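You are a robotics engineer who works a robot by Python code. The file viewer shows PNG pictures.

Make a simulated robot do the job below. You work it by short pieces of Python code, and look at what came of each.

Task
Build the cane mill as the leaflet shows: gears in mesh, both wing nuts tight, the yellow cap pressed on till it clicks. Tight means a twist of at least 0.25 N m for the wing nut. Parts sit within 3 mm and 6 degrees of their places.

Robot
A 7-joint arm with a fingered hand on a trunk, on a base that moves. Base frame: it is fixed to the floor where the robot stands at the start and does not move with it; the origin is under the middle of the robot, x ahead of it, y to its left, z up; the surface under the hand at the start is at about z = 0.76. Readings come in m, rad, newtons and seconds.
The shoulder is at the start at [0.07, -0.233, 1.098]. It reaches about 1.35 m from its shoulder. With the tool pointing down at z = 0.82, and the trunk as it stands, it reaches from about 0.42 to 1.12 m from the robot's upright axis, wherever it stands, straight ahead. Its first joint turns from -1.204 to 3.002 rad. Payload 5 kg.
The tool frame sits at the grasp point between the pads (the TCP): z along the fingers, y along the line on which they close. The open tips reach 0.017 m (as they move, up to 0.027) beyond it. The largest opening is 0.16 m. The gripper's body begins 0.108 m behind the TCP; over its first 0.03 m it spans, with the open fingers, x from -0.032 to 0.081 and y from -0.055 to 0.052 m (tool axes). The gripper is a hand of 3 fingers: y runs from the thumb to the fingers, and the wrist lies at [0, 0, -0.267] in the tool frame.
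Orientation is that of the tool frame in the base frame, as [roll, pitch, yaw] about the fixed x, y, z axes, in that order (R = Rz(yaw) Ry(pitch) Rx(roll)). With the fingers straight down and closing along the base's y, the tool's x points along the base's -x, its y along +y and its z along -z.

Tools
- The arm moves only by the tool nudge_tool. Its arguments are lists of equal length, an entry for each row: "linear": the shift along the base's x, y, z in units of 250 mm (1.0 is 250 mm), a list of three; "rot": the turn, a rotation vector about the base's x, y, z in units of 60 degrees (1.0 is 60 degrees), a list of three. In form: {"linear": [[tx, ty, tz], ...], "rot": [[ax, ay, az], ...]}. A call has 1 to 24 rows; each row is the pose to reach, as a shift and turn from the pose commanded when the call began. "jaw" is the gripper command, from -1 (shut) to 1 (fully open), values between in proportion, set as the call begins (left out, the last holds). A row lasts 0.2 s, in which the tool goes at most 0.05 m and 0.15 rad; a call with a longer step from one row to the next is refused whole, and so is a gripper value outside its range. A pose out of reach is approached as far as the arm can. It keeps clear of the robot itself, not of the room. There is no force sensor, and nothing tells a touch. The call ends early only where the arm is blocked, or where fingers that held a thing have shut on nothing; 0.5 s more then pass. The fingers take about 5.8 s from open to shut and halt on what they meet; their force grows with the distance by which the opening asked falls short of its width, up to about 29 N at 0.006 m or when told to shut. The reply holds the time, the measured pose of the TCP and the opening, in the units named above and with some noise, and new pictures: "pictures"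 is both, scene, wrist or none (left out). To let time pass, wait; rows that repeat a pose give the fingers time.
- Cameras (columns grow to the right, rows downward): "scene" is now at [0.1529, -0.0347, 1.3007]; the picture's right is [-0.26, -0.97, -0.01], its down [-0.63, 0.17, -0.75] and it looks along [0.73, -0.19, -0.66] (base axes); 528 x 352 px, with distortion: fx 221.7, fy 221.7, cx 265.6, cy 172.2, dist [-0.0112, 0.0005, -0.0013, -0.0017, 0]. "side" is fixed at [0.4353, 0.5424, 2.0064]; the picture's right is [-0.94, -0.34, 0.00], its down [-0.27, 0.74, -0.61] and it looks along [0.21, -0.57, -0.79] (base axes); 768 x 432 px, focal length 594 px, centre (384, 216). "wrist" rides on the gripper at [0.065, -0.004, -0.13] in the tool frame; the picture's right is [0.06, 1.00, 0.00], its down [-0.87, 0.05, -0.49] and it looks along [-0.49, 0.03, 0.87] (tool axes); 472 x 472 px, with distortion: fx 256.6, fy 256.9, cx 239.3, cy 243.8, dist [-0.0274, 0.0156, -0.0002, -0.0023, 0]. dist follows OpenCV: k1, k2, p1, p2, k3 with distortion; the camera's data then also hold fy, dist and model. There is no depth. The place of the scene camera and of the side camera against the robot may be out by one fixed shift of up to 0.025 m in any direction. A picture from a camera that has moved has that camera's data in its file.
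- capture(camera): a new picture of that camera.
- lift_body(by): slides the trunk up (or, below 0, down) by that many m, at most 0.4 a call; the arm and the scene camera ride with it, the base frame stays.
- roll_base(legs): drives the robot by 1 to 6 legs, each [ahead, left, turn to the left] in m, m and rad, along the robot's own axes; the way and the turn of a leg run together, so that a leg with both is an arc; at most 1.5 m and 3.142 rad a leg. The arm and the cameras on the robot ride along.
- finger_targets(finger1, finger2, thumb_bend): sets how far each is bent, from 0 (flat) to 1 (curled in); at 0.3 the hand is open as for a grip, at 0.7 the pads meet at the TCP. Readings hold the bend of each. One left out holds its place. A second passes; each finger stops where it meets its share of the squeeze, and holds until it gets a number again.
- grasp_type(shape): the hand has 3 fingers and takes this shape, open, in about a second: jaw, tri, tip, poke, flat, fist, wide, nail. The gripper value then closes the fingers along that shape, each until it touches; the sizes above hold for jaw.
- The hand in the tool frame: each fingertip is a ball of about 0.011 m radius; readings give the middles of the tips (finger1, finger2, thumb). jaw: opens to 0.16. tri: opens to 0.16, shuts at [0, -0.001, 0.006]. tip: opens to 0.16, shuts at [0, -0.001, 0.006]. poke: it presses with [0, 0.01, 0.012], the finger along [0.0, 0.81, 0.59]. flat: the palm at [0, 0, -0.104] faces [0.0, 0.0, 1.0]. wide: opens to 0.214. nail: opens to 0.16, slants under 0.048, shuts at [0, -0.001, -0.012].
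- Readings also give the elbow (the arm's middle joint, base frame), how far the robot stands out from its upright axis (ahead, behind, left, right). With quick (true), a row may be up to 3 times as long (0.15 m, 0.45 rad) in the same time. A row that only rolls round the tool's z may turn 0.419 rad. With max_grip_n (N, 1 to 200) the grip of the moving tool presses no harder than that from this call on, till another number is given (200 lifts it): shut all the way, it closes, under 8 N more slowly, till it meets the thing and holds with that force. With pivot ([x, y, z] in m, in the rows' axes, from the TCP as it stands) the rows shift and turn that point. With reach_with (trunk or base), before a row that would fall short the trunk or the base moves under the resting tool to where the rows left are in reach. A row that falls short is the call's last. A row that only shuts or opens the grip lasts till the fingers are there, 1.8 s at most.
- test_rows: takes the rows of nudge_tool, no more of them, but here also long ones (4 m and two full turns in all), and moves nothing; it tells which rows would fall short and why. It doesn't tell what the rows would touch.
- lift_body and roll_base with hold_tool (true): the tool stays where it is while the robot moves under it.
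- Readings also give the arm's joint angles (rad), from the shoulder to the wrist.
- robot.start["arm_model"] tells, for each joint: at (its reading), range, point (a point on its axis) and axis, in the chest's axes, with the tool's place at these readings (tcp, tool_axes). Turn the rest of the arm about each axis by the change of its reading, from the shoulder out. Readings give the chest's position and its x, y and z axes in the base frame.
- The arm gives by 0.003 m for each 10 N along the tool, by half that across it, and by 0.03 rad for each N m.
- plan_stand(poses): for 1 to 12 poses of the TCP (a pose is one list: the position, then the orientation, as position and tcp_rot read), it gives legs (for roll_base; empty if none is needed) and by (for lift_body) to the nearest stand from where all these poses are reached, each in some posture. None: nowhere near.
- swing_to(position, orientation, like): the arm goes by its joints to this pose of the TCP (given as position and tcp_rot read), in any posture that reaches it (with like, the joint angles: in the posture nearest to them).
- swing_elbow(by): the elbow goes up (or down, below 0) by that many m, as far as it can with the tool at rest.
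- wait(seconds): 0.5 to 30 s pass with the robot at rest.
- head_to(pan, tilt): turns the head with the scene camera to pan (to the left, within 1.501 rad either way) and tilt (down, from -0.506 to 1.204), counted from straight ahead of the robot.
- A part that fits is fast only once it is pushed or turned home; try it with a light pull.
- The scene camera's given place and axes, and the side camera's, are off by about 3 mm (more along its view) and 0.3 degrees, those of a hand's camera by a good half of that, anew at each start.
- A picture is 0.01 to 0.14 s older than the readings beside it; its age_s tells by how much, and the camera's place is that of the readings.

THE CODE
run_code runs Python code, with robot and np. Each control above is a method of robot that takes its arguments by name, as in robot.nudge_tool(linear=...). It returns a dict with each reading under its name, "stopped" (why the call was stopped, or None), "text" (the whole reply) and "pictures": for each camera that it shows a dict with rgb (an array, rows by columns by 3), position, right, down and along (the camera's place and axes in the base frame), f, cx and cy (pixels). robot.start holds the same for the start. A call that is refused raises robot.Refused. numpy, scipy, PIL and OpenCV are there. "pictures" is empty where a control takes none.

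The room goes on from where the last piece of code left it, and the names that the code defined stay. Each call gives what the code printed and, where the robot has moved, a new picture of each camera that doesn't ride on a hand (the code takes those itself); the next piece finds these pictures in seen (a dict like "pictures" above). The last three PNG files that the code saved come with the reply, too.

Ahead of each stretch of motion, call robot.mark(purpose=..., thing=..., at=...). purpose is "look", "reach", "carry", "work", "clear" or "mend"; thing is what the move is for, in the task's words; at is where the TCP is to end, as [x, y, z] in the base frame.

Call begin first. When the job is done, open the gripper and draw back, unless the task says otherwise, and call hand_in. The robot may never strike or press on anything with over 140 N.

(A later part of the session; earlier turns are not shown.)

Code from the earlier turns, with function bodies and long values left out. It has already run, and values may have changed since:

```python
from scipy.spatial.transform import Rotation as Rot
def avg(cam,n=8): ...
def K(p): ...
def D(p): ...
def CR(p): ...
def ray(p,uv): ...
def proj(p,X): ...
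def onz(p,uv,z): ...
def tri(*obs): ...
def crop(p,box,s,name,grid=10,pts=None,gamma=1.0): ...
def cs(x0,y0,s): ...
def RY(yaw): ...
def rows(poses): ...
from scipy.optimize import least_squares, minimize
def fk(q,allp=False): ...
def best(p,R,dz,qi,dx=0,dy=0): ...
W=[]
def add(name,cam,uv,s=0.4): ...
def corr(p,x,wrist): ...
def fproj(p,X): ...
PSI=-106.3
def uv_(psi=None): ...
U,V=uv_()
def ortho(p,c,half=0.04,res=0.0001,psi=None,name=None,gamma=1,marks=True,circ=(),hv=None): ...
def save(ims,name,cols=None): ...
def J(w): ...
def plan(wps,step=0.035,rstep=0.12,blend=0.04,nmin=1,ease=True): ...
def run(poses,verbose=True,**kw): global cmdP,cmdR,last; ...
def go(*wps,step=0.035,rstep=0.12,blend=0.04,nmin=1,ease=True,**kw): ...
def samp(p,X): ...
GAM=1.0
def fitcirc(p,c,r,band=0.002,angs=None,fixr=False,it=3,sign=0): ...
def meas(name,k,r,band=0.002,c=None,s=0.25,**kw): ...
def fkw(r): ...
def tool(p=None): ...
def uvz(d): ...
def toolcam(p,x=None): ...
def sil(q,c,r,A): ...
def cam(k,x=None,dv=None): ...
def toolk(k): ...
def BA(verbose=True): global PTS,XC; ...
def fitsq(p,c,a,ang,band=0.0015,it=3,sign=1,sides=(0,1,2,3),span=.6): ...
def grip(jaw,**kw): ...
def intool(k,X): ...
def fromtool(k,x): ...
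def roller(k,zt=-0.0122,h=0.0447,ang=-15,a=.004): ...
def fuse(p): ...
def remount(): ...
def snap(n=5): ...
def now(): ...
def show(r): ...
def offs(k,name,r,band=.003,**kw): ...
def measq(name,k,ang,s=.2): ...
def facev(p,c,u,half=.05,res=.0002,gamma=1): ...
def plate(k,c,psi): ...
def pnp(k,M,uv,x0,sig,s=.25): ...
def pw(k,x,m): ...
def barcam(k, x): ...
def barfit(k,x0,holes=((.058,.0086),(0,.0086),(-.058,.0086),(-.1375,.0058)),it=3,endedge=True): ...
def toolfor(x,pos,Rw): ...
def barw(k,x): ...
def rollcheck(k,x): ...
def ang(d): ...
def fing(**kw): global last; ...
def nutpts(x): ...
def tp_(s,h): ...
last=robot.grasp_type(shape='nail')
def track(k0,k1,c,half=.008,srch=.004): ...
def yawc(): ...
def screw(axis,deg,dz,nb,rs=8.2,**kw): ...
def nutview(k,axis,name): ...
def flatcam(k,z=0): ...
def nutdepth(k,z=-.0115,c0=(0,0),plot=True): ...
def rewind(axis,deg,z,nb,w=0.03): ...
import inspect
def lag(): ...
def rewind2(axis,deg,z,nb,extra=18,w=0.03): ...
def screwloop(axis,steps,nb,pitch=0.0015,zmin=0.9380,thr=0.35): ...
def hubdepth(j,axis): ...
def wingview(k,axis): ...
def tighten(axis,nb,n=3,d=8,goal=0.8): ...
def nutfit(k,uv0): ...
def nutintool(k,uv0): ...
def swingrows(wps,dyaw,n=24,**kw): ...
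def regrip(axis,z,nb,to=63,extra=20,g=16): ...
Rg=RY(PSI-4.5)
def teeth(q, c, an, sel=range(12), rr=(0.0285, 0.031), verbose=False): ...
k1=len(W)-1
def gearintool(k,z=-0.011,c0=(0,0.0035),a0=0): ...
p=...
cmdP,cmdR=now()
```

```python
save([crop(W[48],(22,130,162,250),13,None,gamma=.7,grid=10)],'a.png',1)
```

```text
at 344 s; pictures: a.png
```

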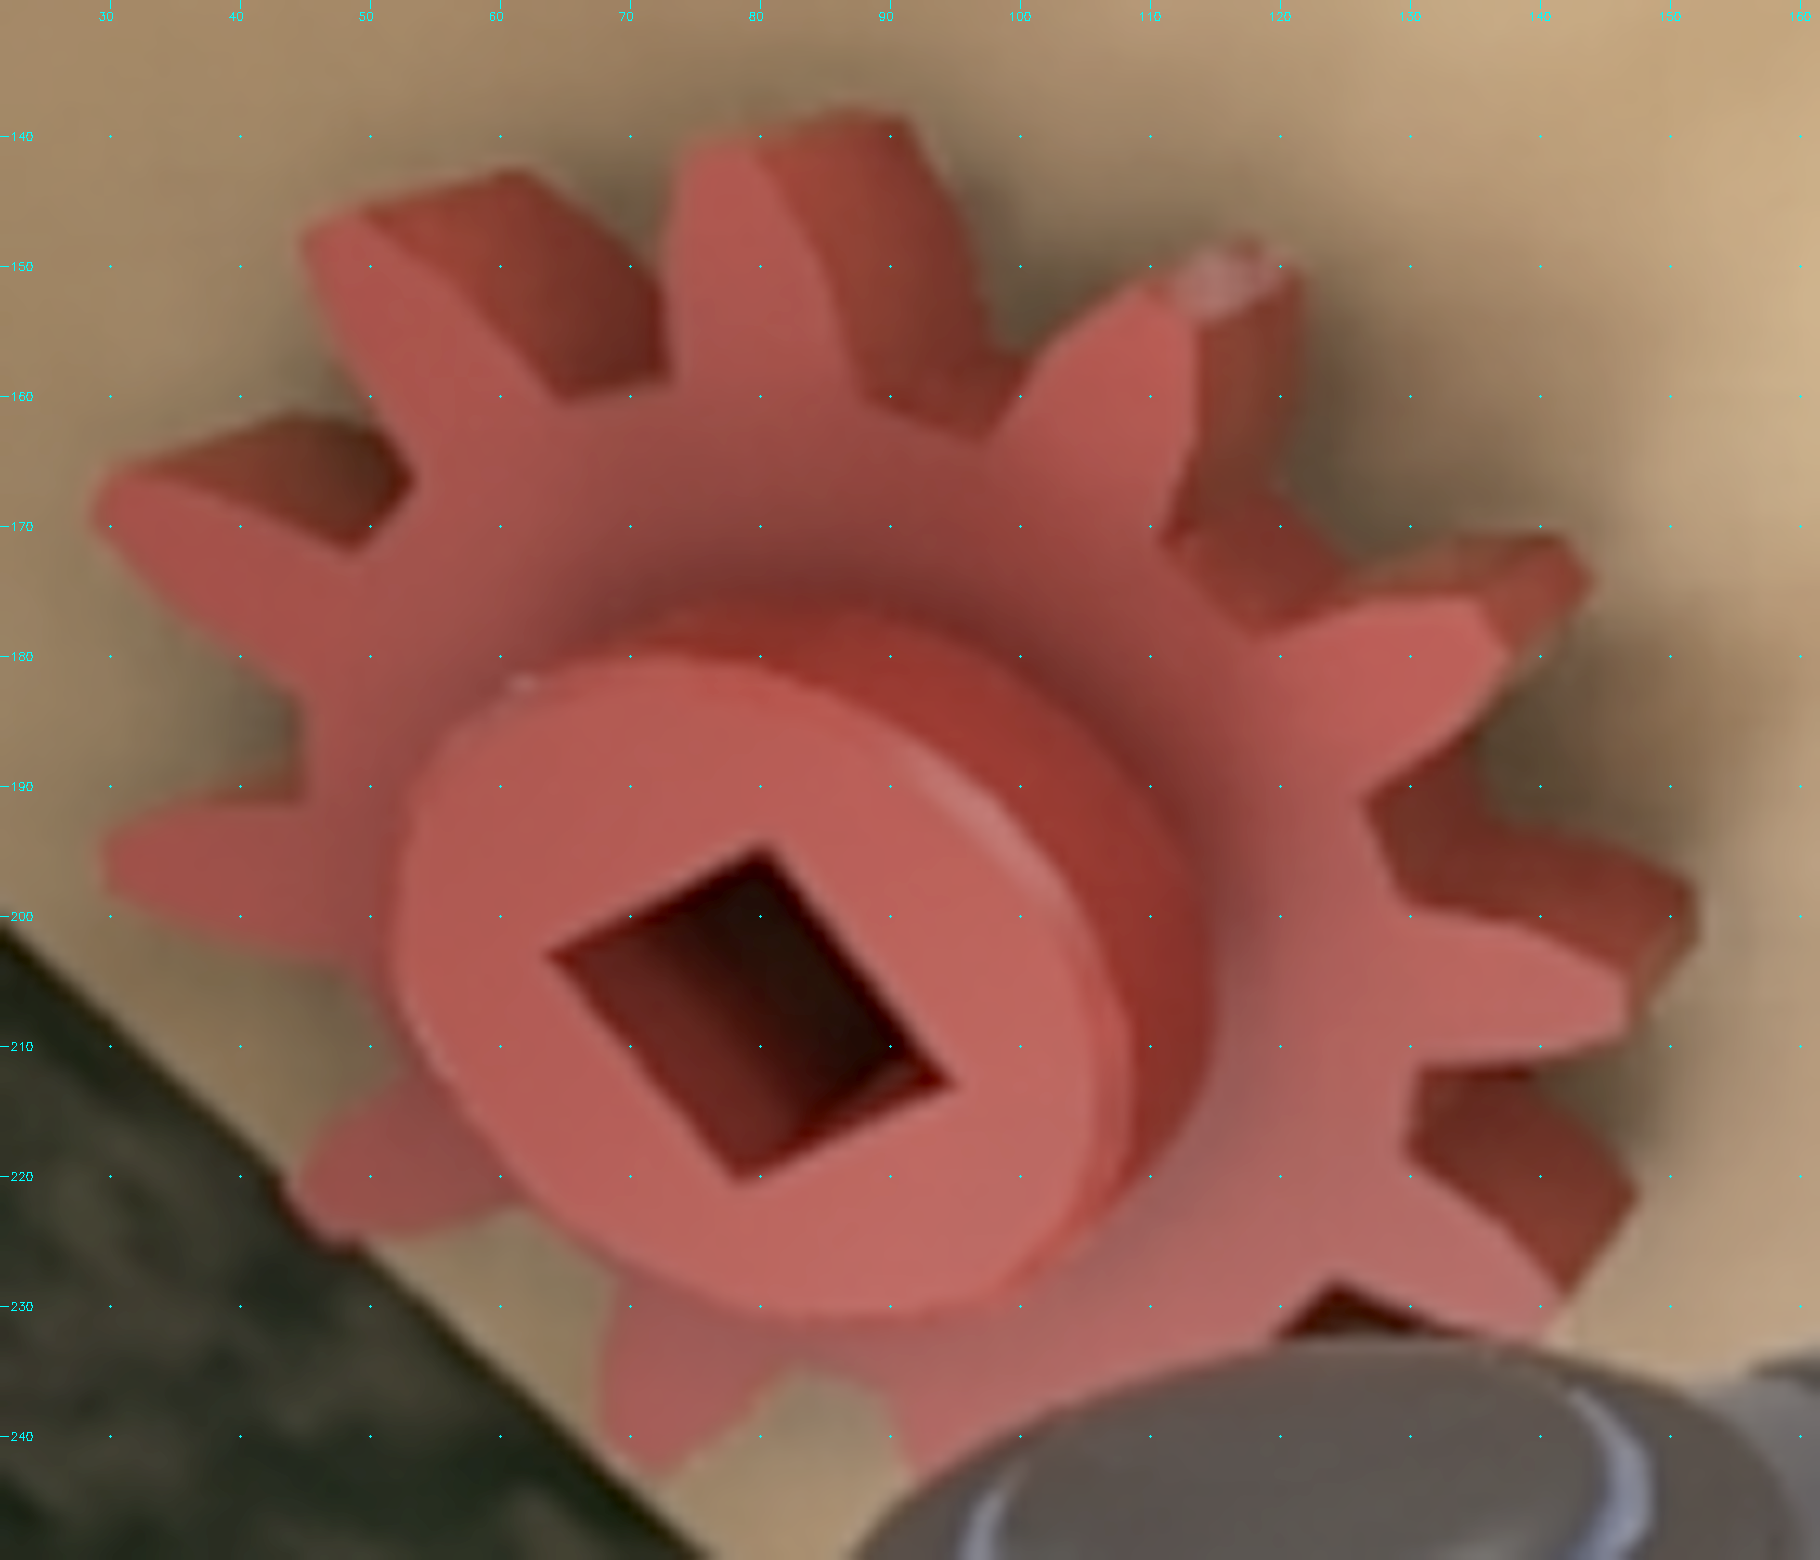

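```python
q=cam(48)
def height(q,uv,X):
    o,d=ray(q,uv); t=(X[:2]-o[:2])@d[:2]/(d[:2]@d[:2]); Y=o+t*d; return Y[2],np.linalg.norm(Y[:2]-X[:2])
for top,bot in [((49.2,145.6),(61.7,142.5)),((79.4,140.9),(91.1,138.6)),((113.5,154.6),(122,150.6)),((135,175.5),(141.6,170.6)),((137.7,179.6),(144.2,174.4)),((146.6,204.6),(152.3,197.8)),((142,229.3),(147.8,221.4))]:
    print(height(q,top,onz(q,bot,.770)))
tips=[(47,146.8),(76.8,140.8),(111.5,153),(136.4,177.5),(146.6,206.8),(140.8,231.2),(71,243),(45.5,223.3),(29.7,196),(29.6,167.5)]
T=np.array([onz(q,t,.782) for t in tips]); s=least_squares(lambda x:np.linalg.norm(T[:,:2]-x[:2],axis=1)-x[2],[.743,-.245,.033]); print(s.x,s.fun)
print('hub top',height(q,(79.4,208.1),np.r_[s.x[:2],0]))
print('hub r',[np.linalg.norm(onz(q,t,.782)[:2]-s.x[:2]) for t in [(115,204),(110,189.5),(100,180.5),(85,176)]])
q=cam(104)
for z in (.792,.794): print(fitsq(q,onz(q,(238,214),z),0.0057,-4.5,0.0015,sign=1,sides=(0,1,2)))
print(last['text'])
```

```text
(np.float64(0.781019697166424), np.float64(1.0254354250825857e-06))
(np.float64(0.7818626941860045), np.float64(0.00039657890778239946))
(np.float64(0.7817183563566309), np.float64(6.080433259441053e-05))
(np.float64(0.781266308117972), np.float64(4.6526424362785114e-05))
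(np.float64(0.7814513613406303), np.float64(5.860822526114256e-05))
(np.float64(0.7817446365132242), np.float64(2.087992635128576e-05))
(np.float64(0.7817213155421242), np.float64(5.9316252914553334e-05))
[ 0.7434 -0.2447  0.0331] [-0.0002  0.0001  0.0002  0.0002 -0.0001 -0.0003  0.0003  0.     -0.0001 -0.0002]
hub top (np.float64(0.7922475305195363), np.float64(7.551258428461748e-05))
hub r [np.float64(0.014859222308793156), np.float64(0.015710701465246984), np.float64(0.01566897191329344), np.float64(0.015004862966927619)]
(array([ 0.684 , -0.4084,  0.792 ]), np.float64(0.005892269461412819), np.float64(-4.601205978941399), np.float64(0.06118855005032495))
(array([ 0.6837, -0.4092,  0.794 ]), np.float64(0.005814310856236553), np.float64(-4.593266063778618), np.float64(0.0611891120005292))
t: 343.7
position: [0.6855, -0.4082, 0.8155]
tcp_rot: [-3.141, 0.002, -1.937]
grip_width: 0.0077
shape: nail
bend: [0.73, 0.73, 0.6]
fingertips: [[0.0156, 0.0141, -0.0111], [-0.0148, 0.0138, -0.0105], [-0.0003, -0.0174, -0.0136]]
joint angles: [1.712, 0.962, -2.154, 1.861, -1.1, -0.058, -0.34]
elbow: [0.4155, -0.6756, 1.3754]
joints allow a turn about the tool's z of: [3.316, -2.618]
trunk travel left (down, up): [-0.736, 0.204]
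robot x, y, heading: [-0.0007, 0.0023, -0.002]
stands out: [0.767, 0.28, 0.28, 0.781]
chest position: [0.0053, -0.0069, 1.3453]
chest axes: [[1.0, 0.0, -0.0041], [0.0, 1.0, 0.0051], [0.0041, -0.0051, 1.0]]
head pan, tilt: [-0.262, 0.714]
stopped in row 4: the held thing left the tool; the commanded pose is now the measured one
at 344 s; pictures: none, as the robot has not moved
```

```python
g=np.array([0.684,-0.4084,0.792]); Rg=RY(PSI-4.6+15); GB=np.array([0,0.0005,0])
pg=g-Rg.apply(GB); pg[2]=0.812
robot.mark(purpose='mend',thing='middle gear',at=[pg[0],pg[1],0.772])
go((pg,Rg),step=0.02,nmin=9,jaw=J(0.066))
snap(4); k=len(W)-1
save([crop(W[k],(60,130,420,330),5,None,gamma=.8,grid=20)],'a.png')
```

```text
t 346.3 tool [ 0.6838 -0.4074  0.8122] err uvz mm [-0.9 -1.   0.2] yaw -96.11 rot err uvz [-0.09 -0.09 -0.21] w 0.0653 stop None
   q [1.679, 0.97, -2.105, 1.859, -1.129, -0.07, -0.607] tips [[0.015, 0.0439, 0.0024], [-0.0147, 0.0441, 0.002], [0.0002, -0.0445, 0.0]]
W 105
at 346 s; pictures: scene, side, a.png
```

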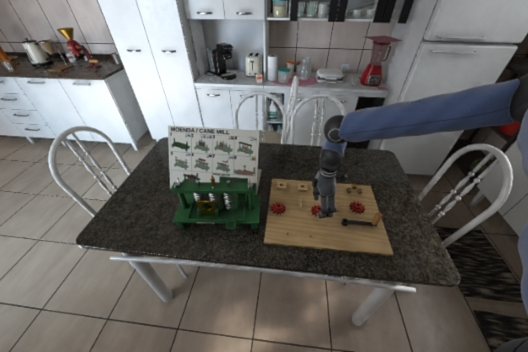

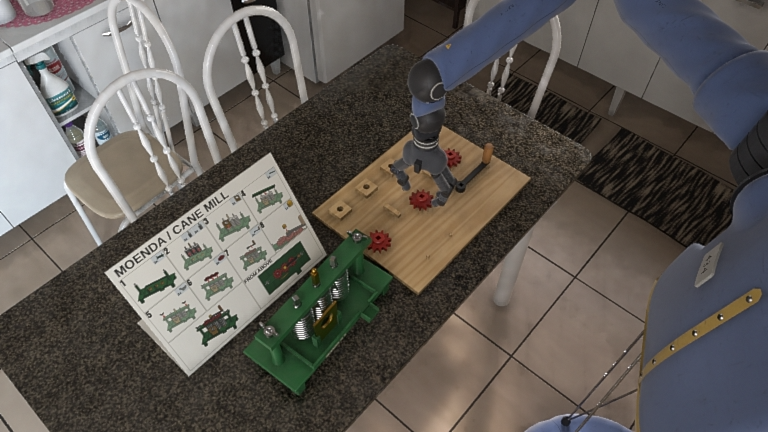

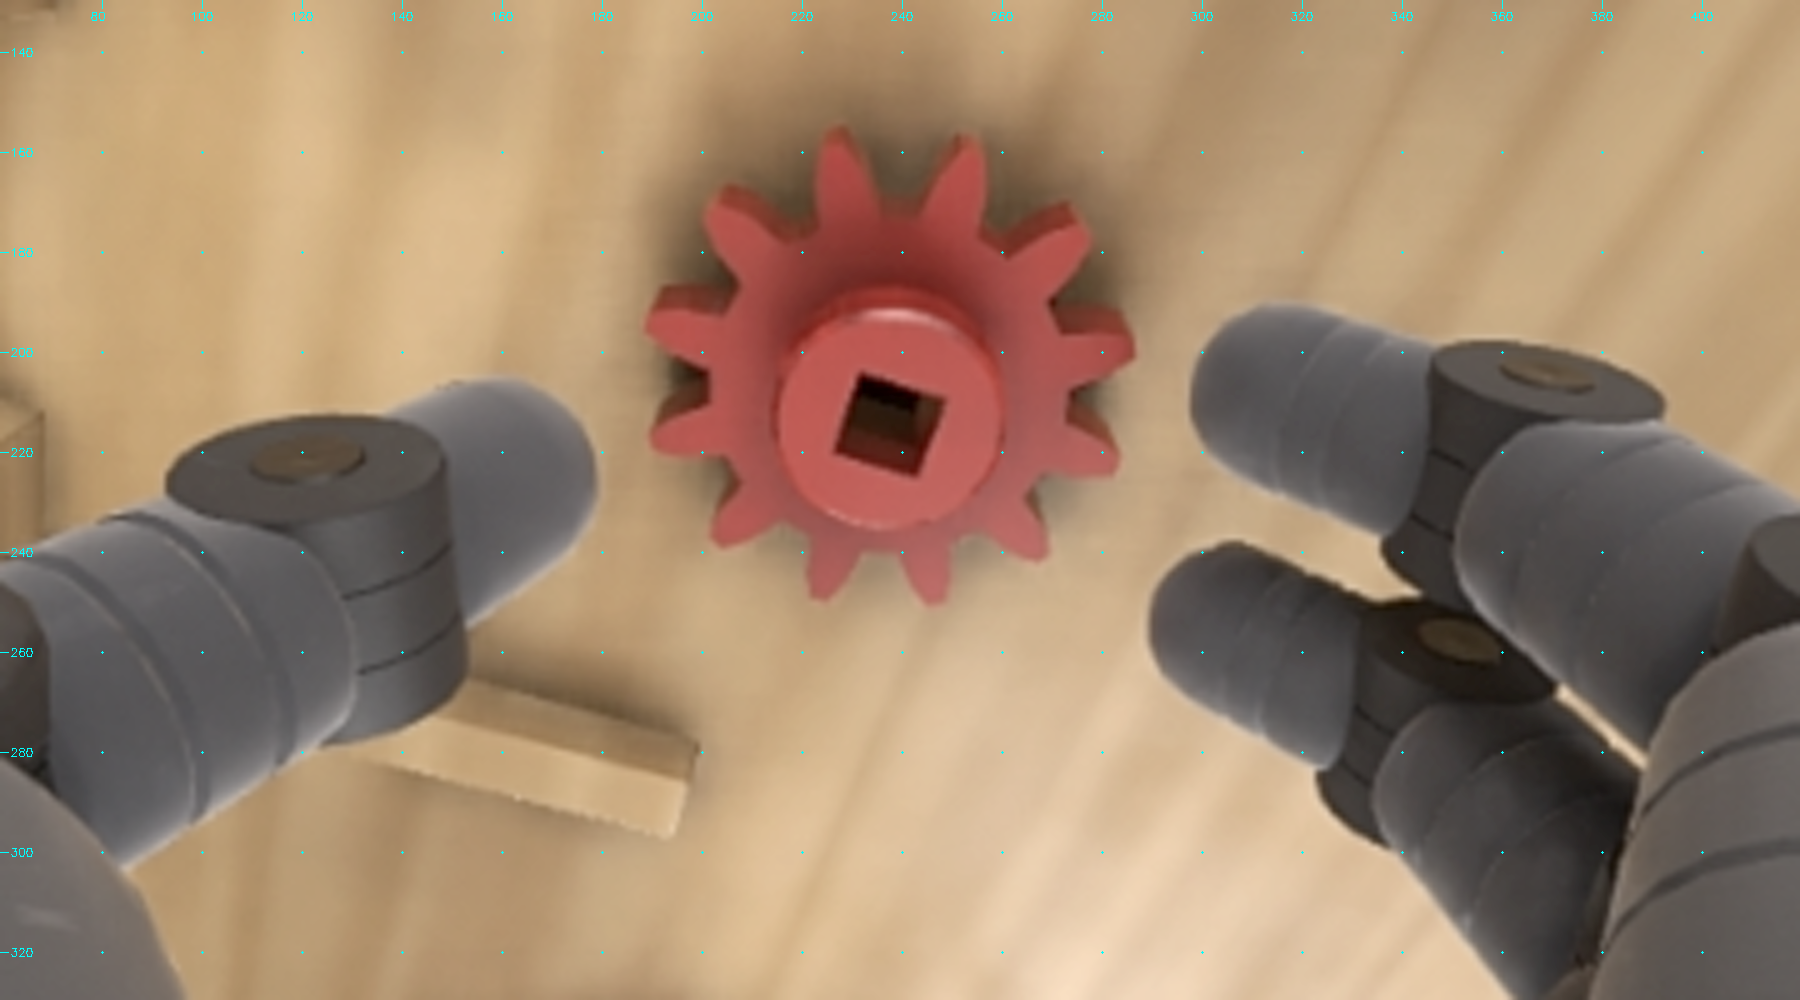

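```python
q=cam(105); r_=fitsq(q,g,0.0058,-4.5,0.0015,sign=1); print(r_)
g=(g+r_[0])/2; GB=np.array([0,0.0,0])
pg=g-Rg.apply(GB); pg[2]=0.786
go((pg,Rg),step=0.012,nmin=5,jaw=J(0.0605))
snap(4); k=len(W)-1; q=cam(k)
r_=fitsq(q,g,0.0058,-4.5,0.002,sign=1); print(r_,intool(k,r_[0]))
save([crop(W[k],(120,150,360,300),8,None,gamma=.8,grid=10)],'a.png')
```

```text
(array([ 0.6837, -0.4081,  0.792 ]), np.float64(0.005799130464239976), np.float64(-5.134784284135356), np.float64(0.04746704862978665))
t 347.5 tool [ 0.6845 -0.4084  0.7862] err uvz mm [-0.   0.7  0.2] yaw -96.11 rot err uvz [-0.11 -0.11 -0.21] w 0.061 stop None
   q [1.637, 0.96, -2.108, 1.833, -1.096, -0.087, -0.621] tips [[0.0147, 0.0418, -0.0015], [-0.015, 0.0413, -0.0022], [-0.0004, -0.0415, -0.004]]
W 106
(array([ 0.684 , -0.4082,  0.792 ]), np.float64(0.0058272390914370295), np.float64(-4.408755264906177), np.float64(0.04882016107626537)) [-0.0001  0.0005 -0.0058]
at 348 s; pictures: scene, side, a.png
```

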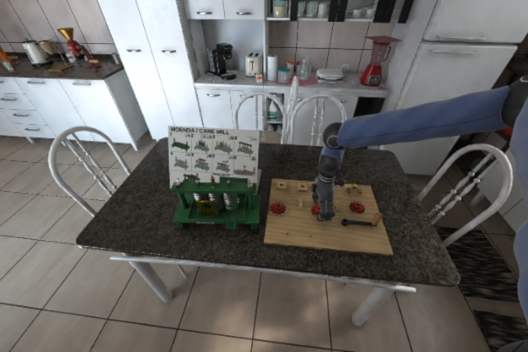

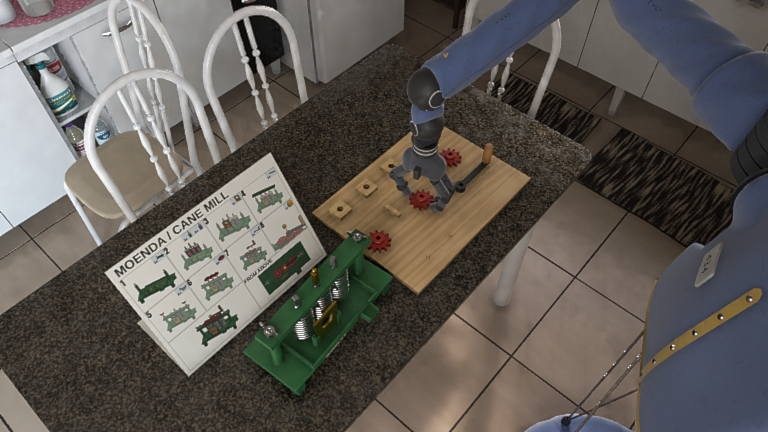

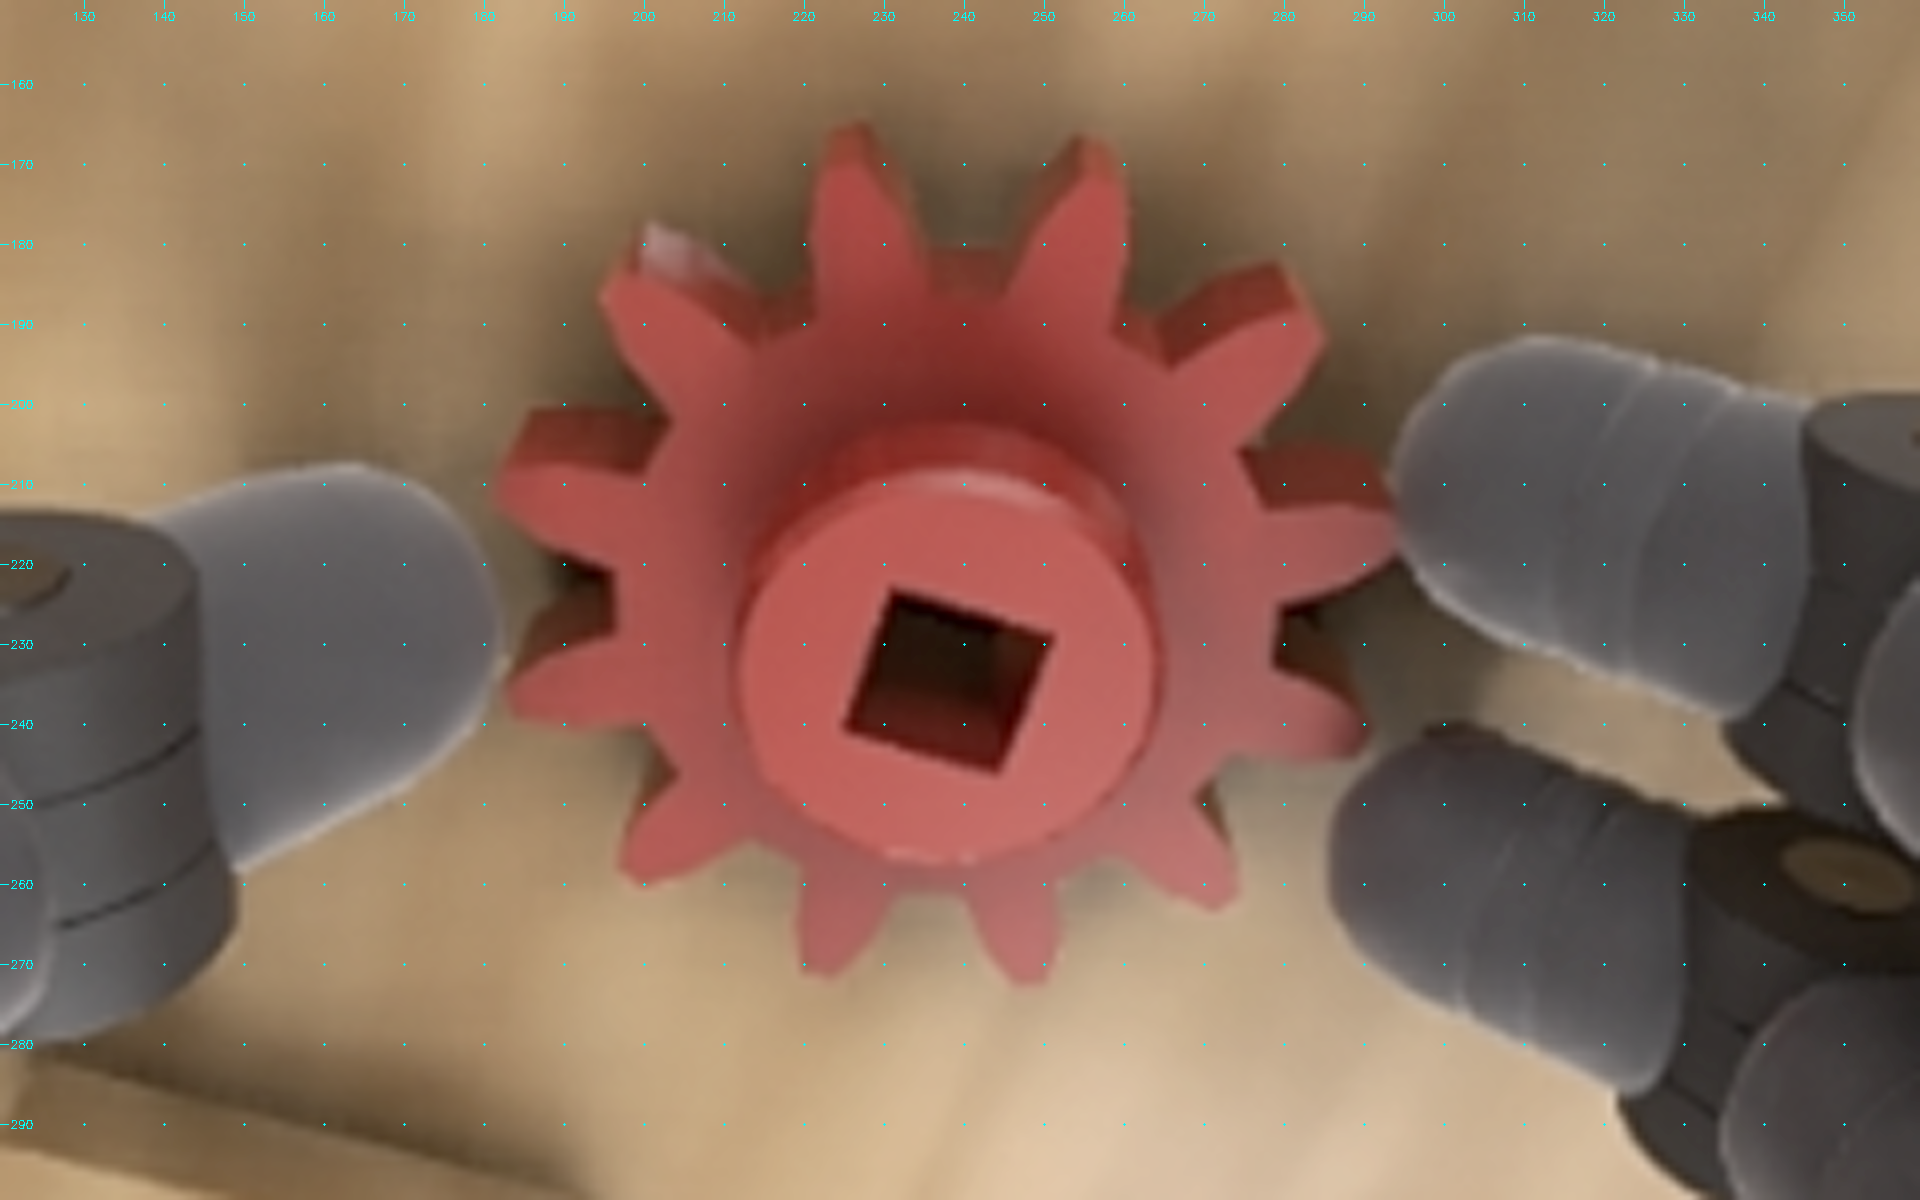

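```python
p=cmdP.copy(); p[2]=0.7760
go((p,None),step=0.005,nmin=3,jaw=J(0.0575))
snap(3); k1=len(W)-1
grip(-1,max_grip_n=15)
snap(4); k=len(W)-1
print(gearintool(k,z=W[k]['P'][2]-0.792,c0=(0,0),a0=-15))
save([crop(W[j],(140,160,340,300),5,None,gamma=.8,grid=10) for j in (k1,k)],'a.png')
```

```text
t 348.7 tool [ 0.6841 -0.4067  0.7804] err uvz mm [-1.5 -0.2  4.4] yaw -96.13 rot err uvz [ 0.18 -0.01 -0.23] w 0.0587 stop None
   q [1.627, 0.958, -2.107, 1.826, -1.087, -0.096, -0.627] tips [[0.0147, 0.0398, -0.0029], [-0.0156, 0.0374, -0.0028], [0.0006, -0.0395, -0.0045]]
W 107
t 349.3 tool [ 0.685  -0.4077  0.7791] err uvz mm [-0.8  1.   3.1] yaw -96.21 rot err uvz [ 0.05  0.03 -0.31] w 0.0575 stop None
   q [1.625, 0.956, -2.107, 1.826, -1.086, -0.094, -0.627] tips [[0.0156, 0.0373, -0.0037], [-0.0155, 0.0357, -0.0046], [0.0001, -0.0385, -0.0059]]
W 108
(array([ 0.0003, -0.0006, -0.0133]), np.float64(0.00577554806326979), np.float64(-13.94698500532988), np.float64(0.03587919147110498))
at 349 s; pictures: scene, side, a.png
```

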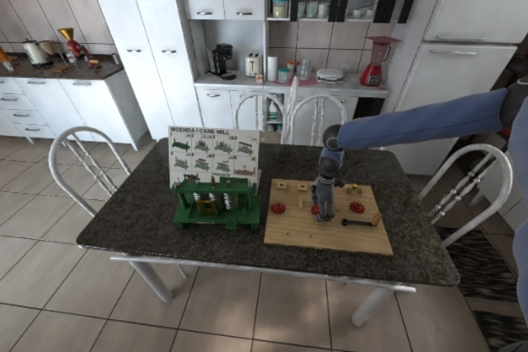

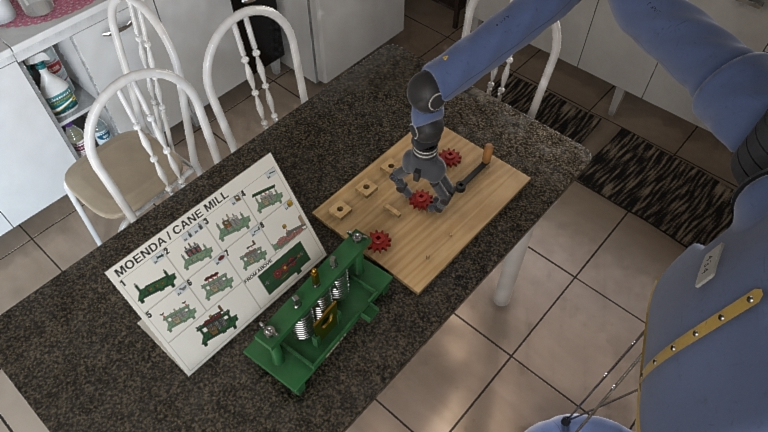

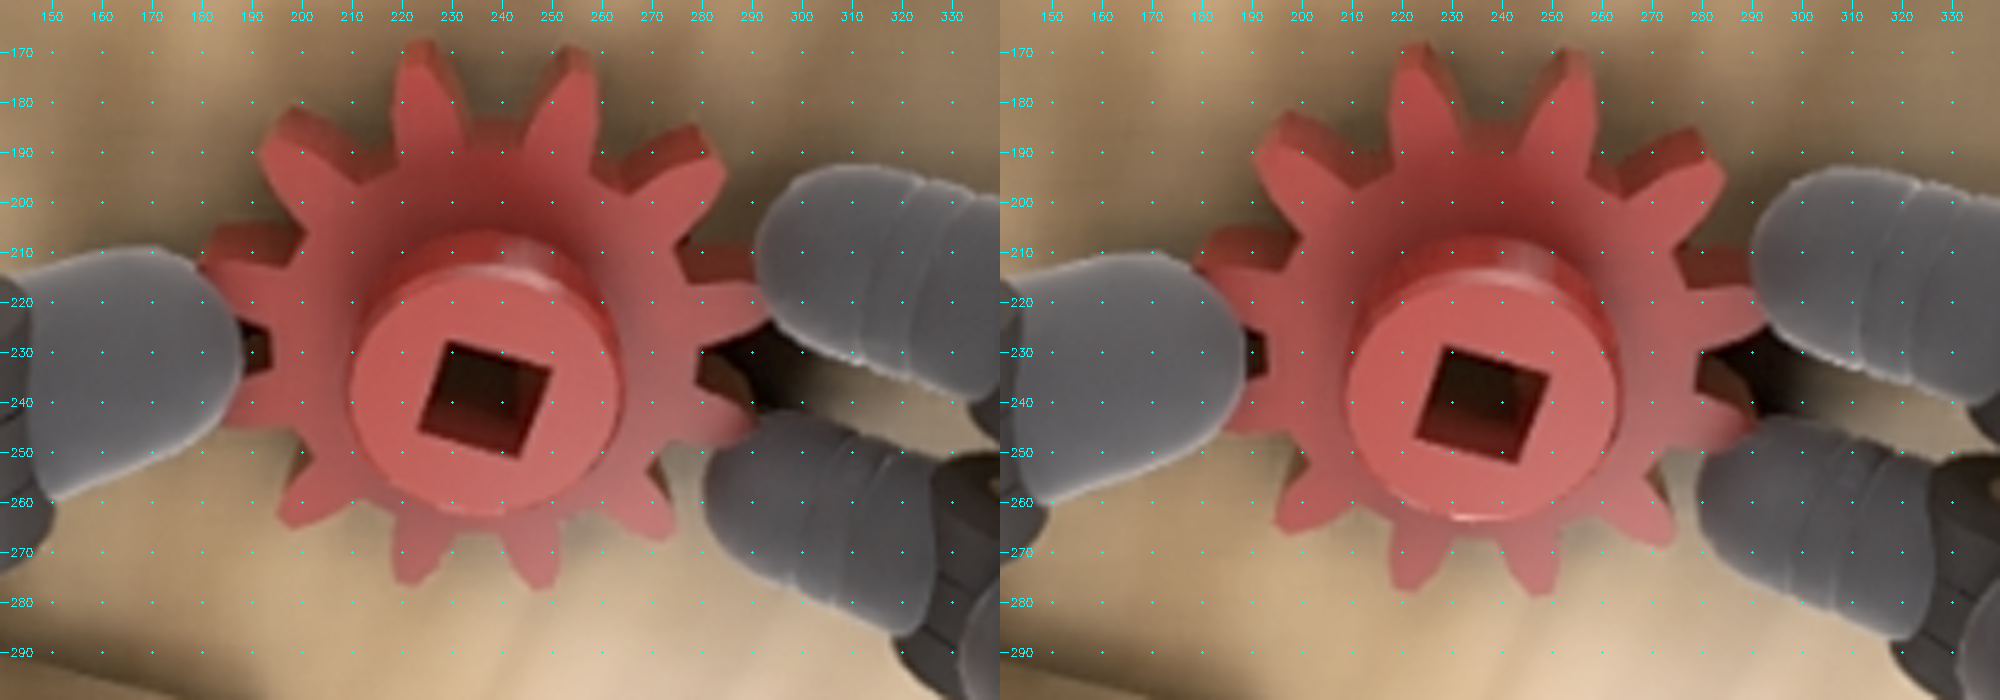

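```python
robot.mark(purpose='carry',thing='middle gear',at=[0.787,0.0023,0.944])
p=cmdP.copy(); run([(p+[0,0,d],cmdR) for d in (.002,.005,.009,.015,.023,.033,.040)])
snap(5); k=len(W)-1; print(gearintool(k,z=-0.013,c0=(0,0),a0=-15))
save([crop(W[j],(140,160,340,300),5,None,gamma=.8,grid=10) for j in (108,k)],'a.png')
```

```text
t 351.1 tool [ 0.6828 -0.4063  0.8159] err uvz mm [-1.5 -1.5 -0.1] yaw -96.16 rot err uvz [-0.07 -0.01 -0.26] w 0.0546 stop None
   q [1.674, 0.974, -2.094, 1.864, -1.136, -0.072, -0.604] tips [[0.0143, 0.0364, -0.0064], [-0.015, 0.0335, -0.0063], [-0.0004, -0.0365, -0.0066]]
W 109
(array([ 0.0007, -0.0037, -0.013 ]), np.float64(0.0056809421708000525), np.float64(-15.013160221969228), np.float64(0.08890347848057893))
at 351 s; pictures: scene, side, a.png
```

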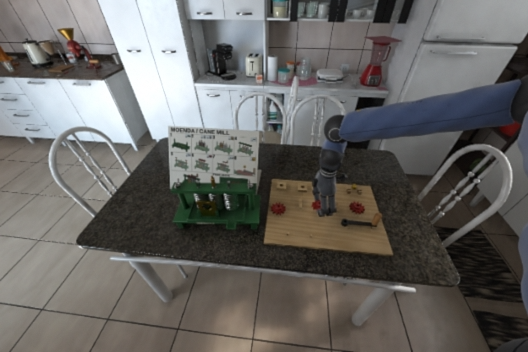

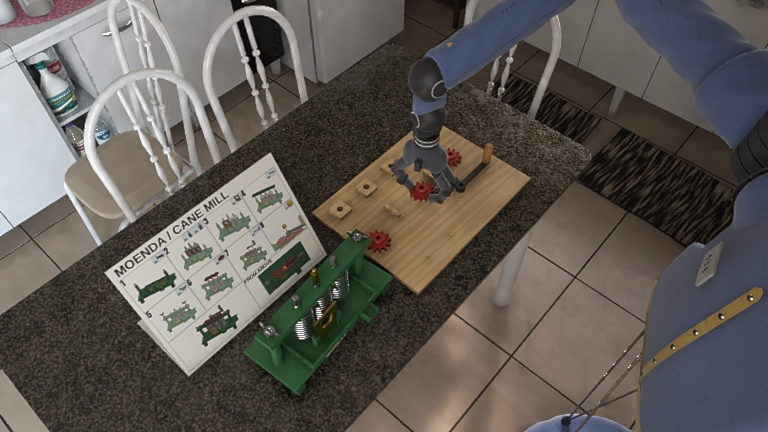

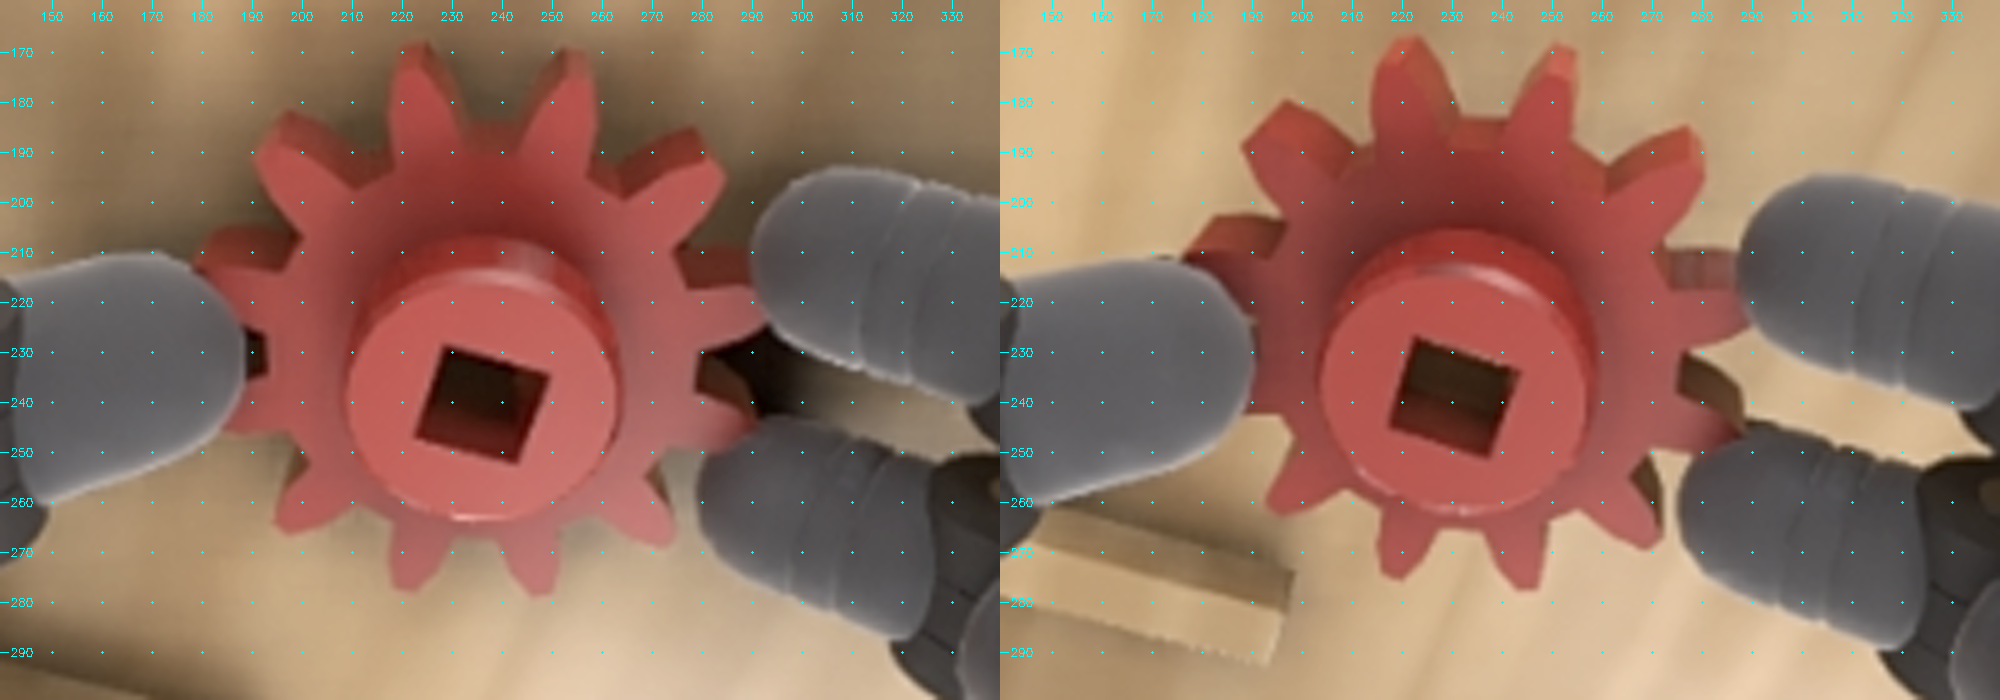

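```python
def gearmodel(prof=((0.0234,0.00365),(0.0285,0.0031),(0.0331,0.0013))):
    P=[];N=[];K=[]
    pts=[]
    for i in range(12):
        a=np.radians(30*i); e1=np.array([np.cos(a),np.sin(a),0]); e2=np.array([-np.sin(a),np.cos(a),0])
        pts+=[r*e1-w*e2 for r,w in prof]+[r*e1+w*e2 for r,w in prof[::-1]]
    for i in range(len(pts)):
        a,b=pts[i],pts[(i+1)%len(pts)]; d=(b-a)/np.linalg.norm(b-a); n=np.array([d[1],-d[0],0])
        for t in ((.5,) if np.linalg.norm(b-a)<.003 else (.3,.7)): P.append(a+t*(b-a)); N.append(n); K.append(0)
    for i in range(4):
        a=np.radians(90*i); e1=np.array([np.cos(a),np.sin(a),0]); e2=np.array([-np.sin(a),np.cos(a),0])
        for t in np.linspace(-.004,.004,9): P.append(e1*.00578+e2*t+[0,0,-.0102]); N.append(e1); K.append(1)
    return np.array(P),np.array(N),np.array(K)
GM=gearmodel()
def gearfit(k,x0,name=None,bands=(.002,.0013,.0008,.0008),q=None):
    # pose of the gear's face centre in the tool frame (z down)
    intool_=q is None
    q=toolcam(W[k]) if q is None else q; P,N,K=GM; x=np.array(x0,float)
    for b in bands:
        R=Rot.from_rotvec(x[3:]); X=R.apply(P)+x[:3]; n=R.apply(N); t=np.linspace(-b,b,41)
        S=samp(q,X[:,None]+t[None,:,None]*n[:,None]).astype(float); Gd=np.linalg.norm(np.gradient(np.log(S+12),axis=1),axis=2)/(t[1]-t[0])/1e3
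        j=Gd.argmax(1); grey=((S[...,0]-S[...,2])<0.18*S[...,0]).any(1)&(K==0)
        ok=(j>0)&(j<40)&~grey&(Gd.max(1)>0.12)
        E=fproj(q,(X+t[j][:,None]*n)[ok]); T=np.cross(N,[0,0,1.])[ok]
        def f(x):
            R=Rot.from_rotvec(x[3:]); a=fproj(q,R.apply(P[ok])+x[:3]); d=fproj(q,R.apply(P[ok]+T*1e-3)+x[:3])-a; d/=np.linalg.norm(d,axis=1)[:,None]
            return (E-a)[:,0]*d[:,1]-(E-a)[:,1]*d[:,0]
        s=least_squares(f,x,loss='cauchy',f_scale=.4,x_scale=[1e-3]*3+[.03]*3); x=s.x
    R=Rot.from_rotvec(x[3:]); print(k,'gear face mm',(x[:3]*1e3).round(2),'xyz deg',np.degrees(R.as_euler('zyx'))[::-1].round(2),'n',ok.sum(),'med',np.median(abs(s.fun)).round(2))
    if name is not None:
        u,v=fproj(q,[x[:3]])[0]; name.append(crop(W[k],(u-70,v-65,u+70,v+65),7,None,gamma=.8,pts=fproj(q,R.apply(P)+x[:3])))
    return x
ims=[]
x106=gearfit(106,[0,0.0005,0.0044,0,0,np.radians(14.5)])
x108=gearfit(108,[0.0003,-0.0006,-0.003,0,0,np.radians(14)],ims)
x109=gearfit(109,[0.0003,-0.0028,-0.002,-0.08,0,np.radians(15)],ims)
save(ims,'a.png')
```

```text
numpy/_core/fromnumeric.py:3860: RuntimeWarning: Mean of empty slice.
  return _methods._mean(a, axis=axis, dtype=dtype,
numpy/_core/_methods.py:144: RuntimeWarning: invalid value encountered in scalar divide
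  ret = ret.dtype.type(ret / rcount)
106 gear face mm [0.  0.5 4.4] xyz deg [-0.   0.  14.5] n 0 med nan
108 gear face mm [ 0.3 -0.6 -3. ] xyz deg [-0.  0. 14.] n 0 med nan
109 gear face mm [ 0.3 -2.8 -2. ] xyz deg [-4.53 -0.6  14.98] n 0 med nan
at 351 s; pictures: a.png
```

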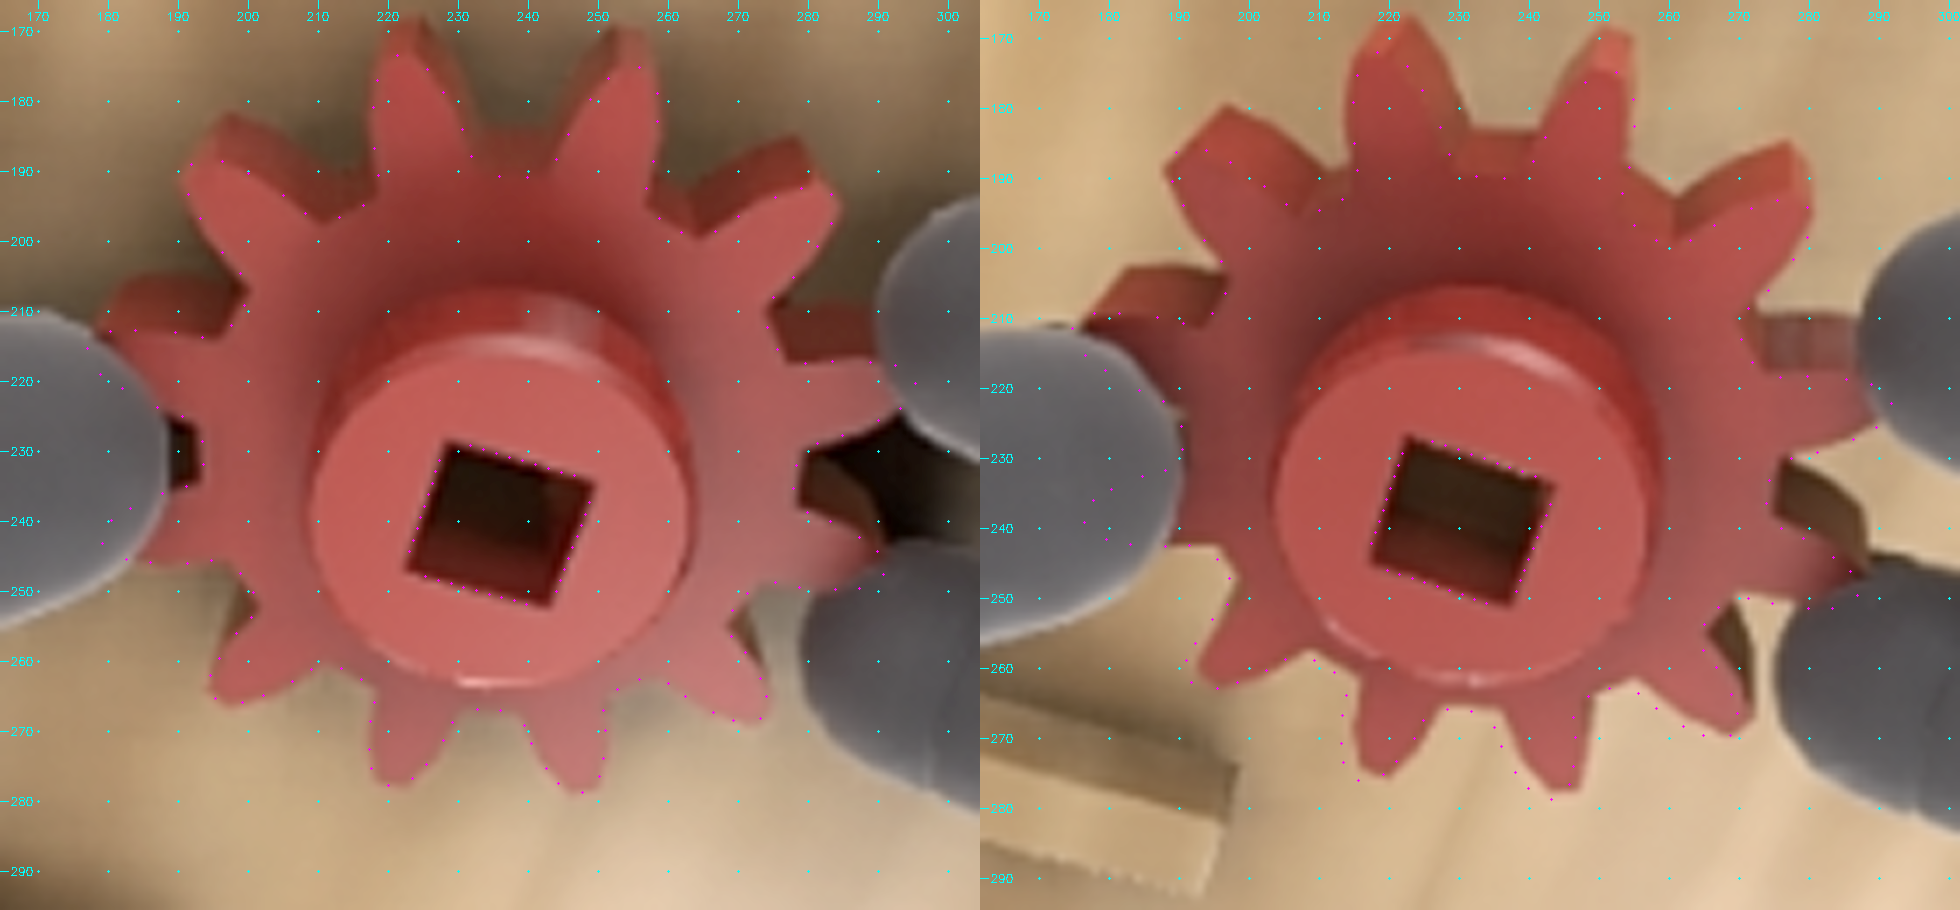

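```python
src=inspect.getsource(gearfit).replace("S=samp(q,X[:,None]+t[None,:,None]*n[:,None]).astype(float); Gd=np.linalg.norm(np.gradient(np.log(S+12),axis=1),axis=2)/(t[1]-t[0])/1e3","S0_=np.clip(samp(q,X[:,None]+t[None,:,None]*n[:,None]),0,1); S=255*S0_**(1/GAM); Gd=np.linalg.norm(np.gradient(S0_,axis=1),axis=2)/(t[1]-t[0])/1e3/np.linalg.norm(S0_,axis=2).mean(1)[:,None]")
exec(src); gearfit_src=src; print(GAM)
ims=[]
x106=gearfit(106,[0,0.0005,0.0044,0,0,np.radians(14.5)])
x108=gearfit(108,[0.0003,-0.0006,-0.003,0,0,np.radians(14)],ims)
x109=gearfit(109,[0.0003,-0.0028,-0.001,-0.1,0,np.radians(15)],ims)
save(ims,'a.png')
```

```text
1.0
106 gear face mm [0.85 0.41 2.46] xyz deg [ 0.15  0.1  14.57] n 161 med 0.13
108 gear face mm [ 0.83 -0.57 -4.12] xyz deg [-0.34  0.15 13.76] n 147 med 0.13
109 gear face mm [ 0.75 -2.53 -2.5 ] xyz deg [-6.53  0.87 13.36] n 134 med 0.11
at 351 s; pictures: a.png
```

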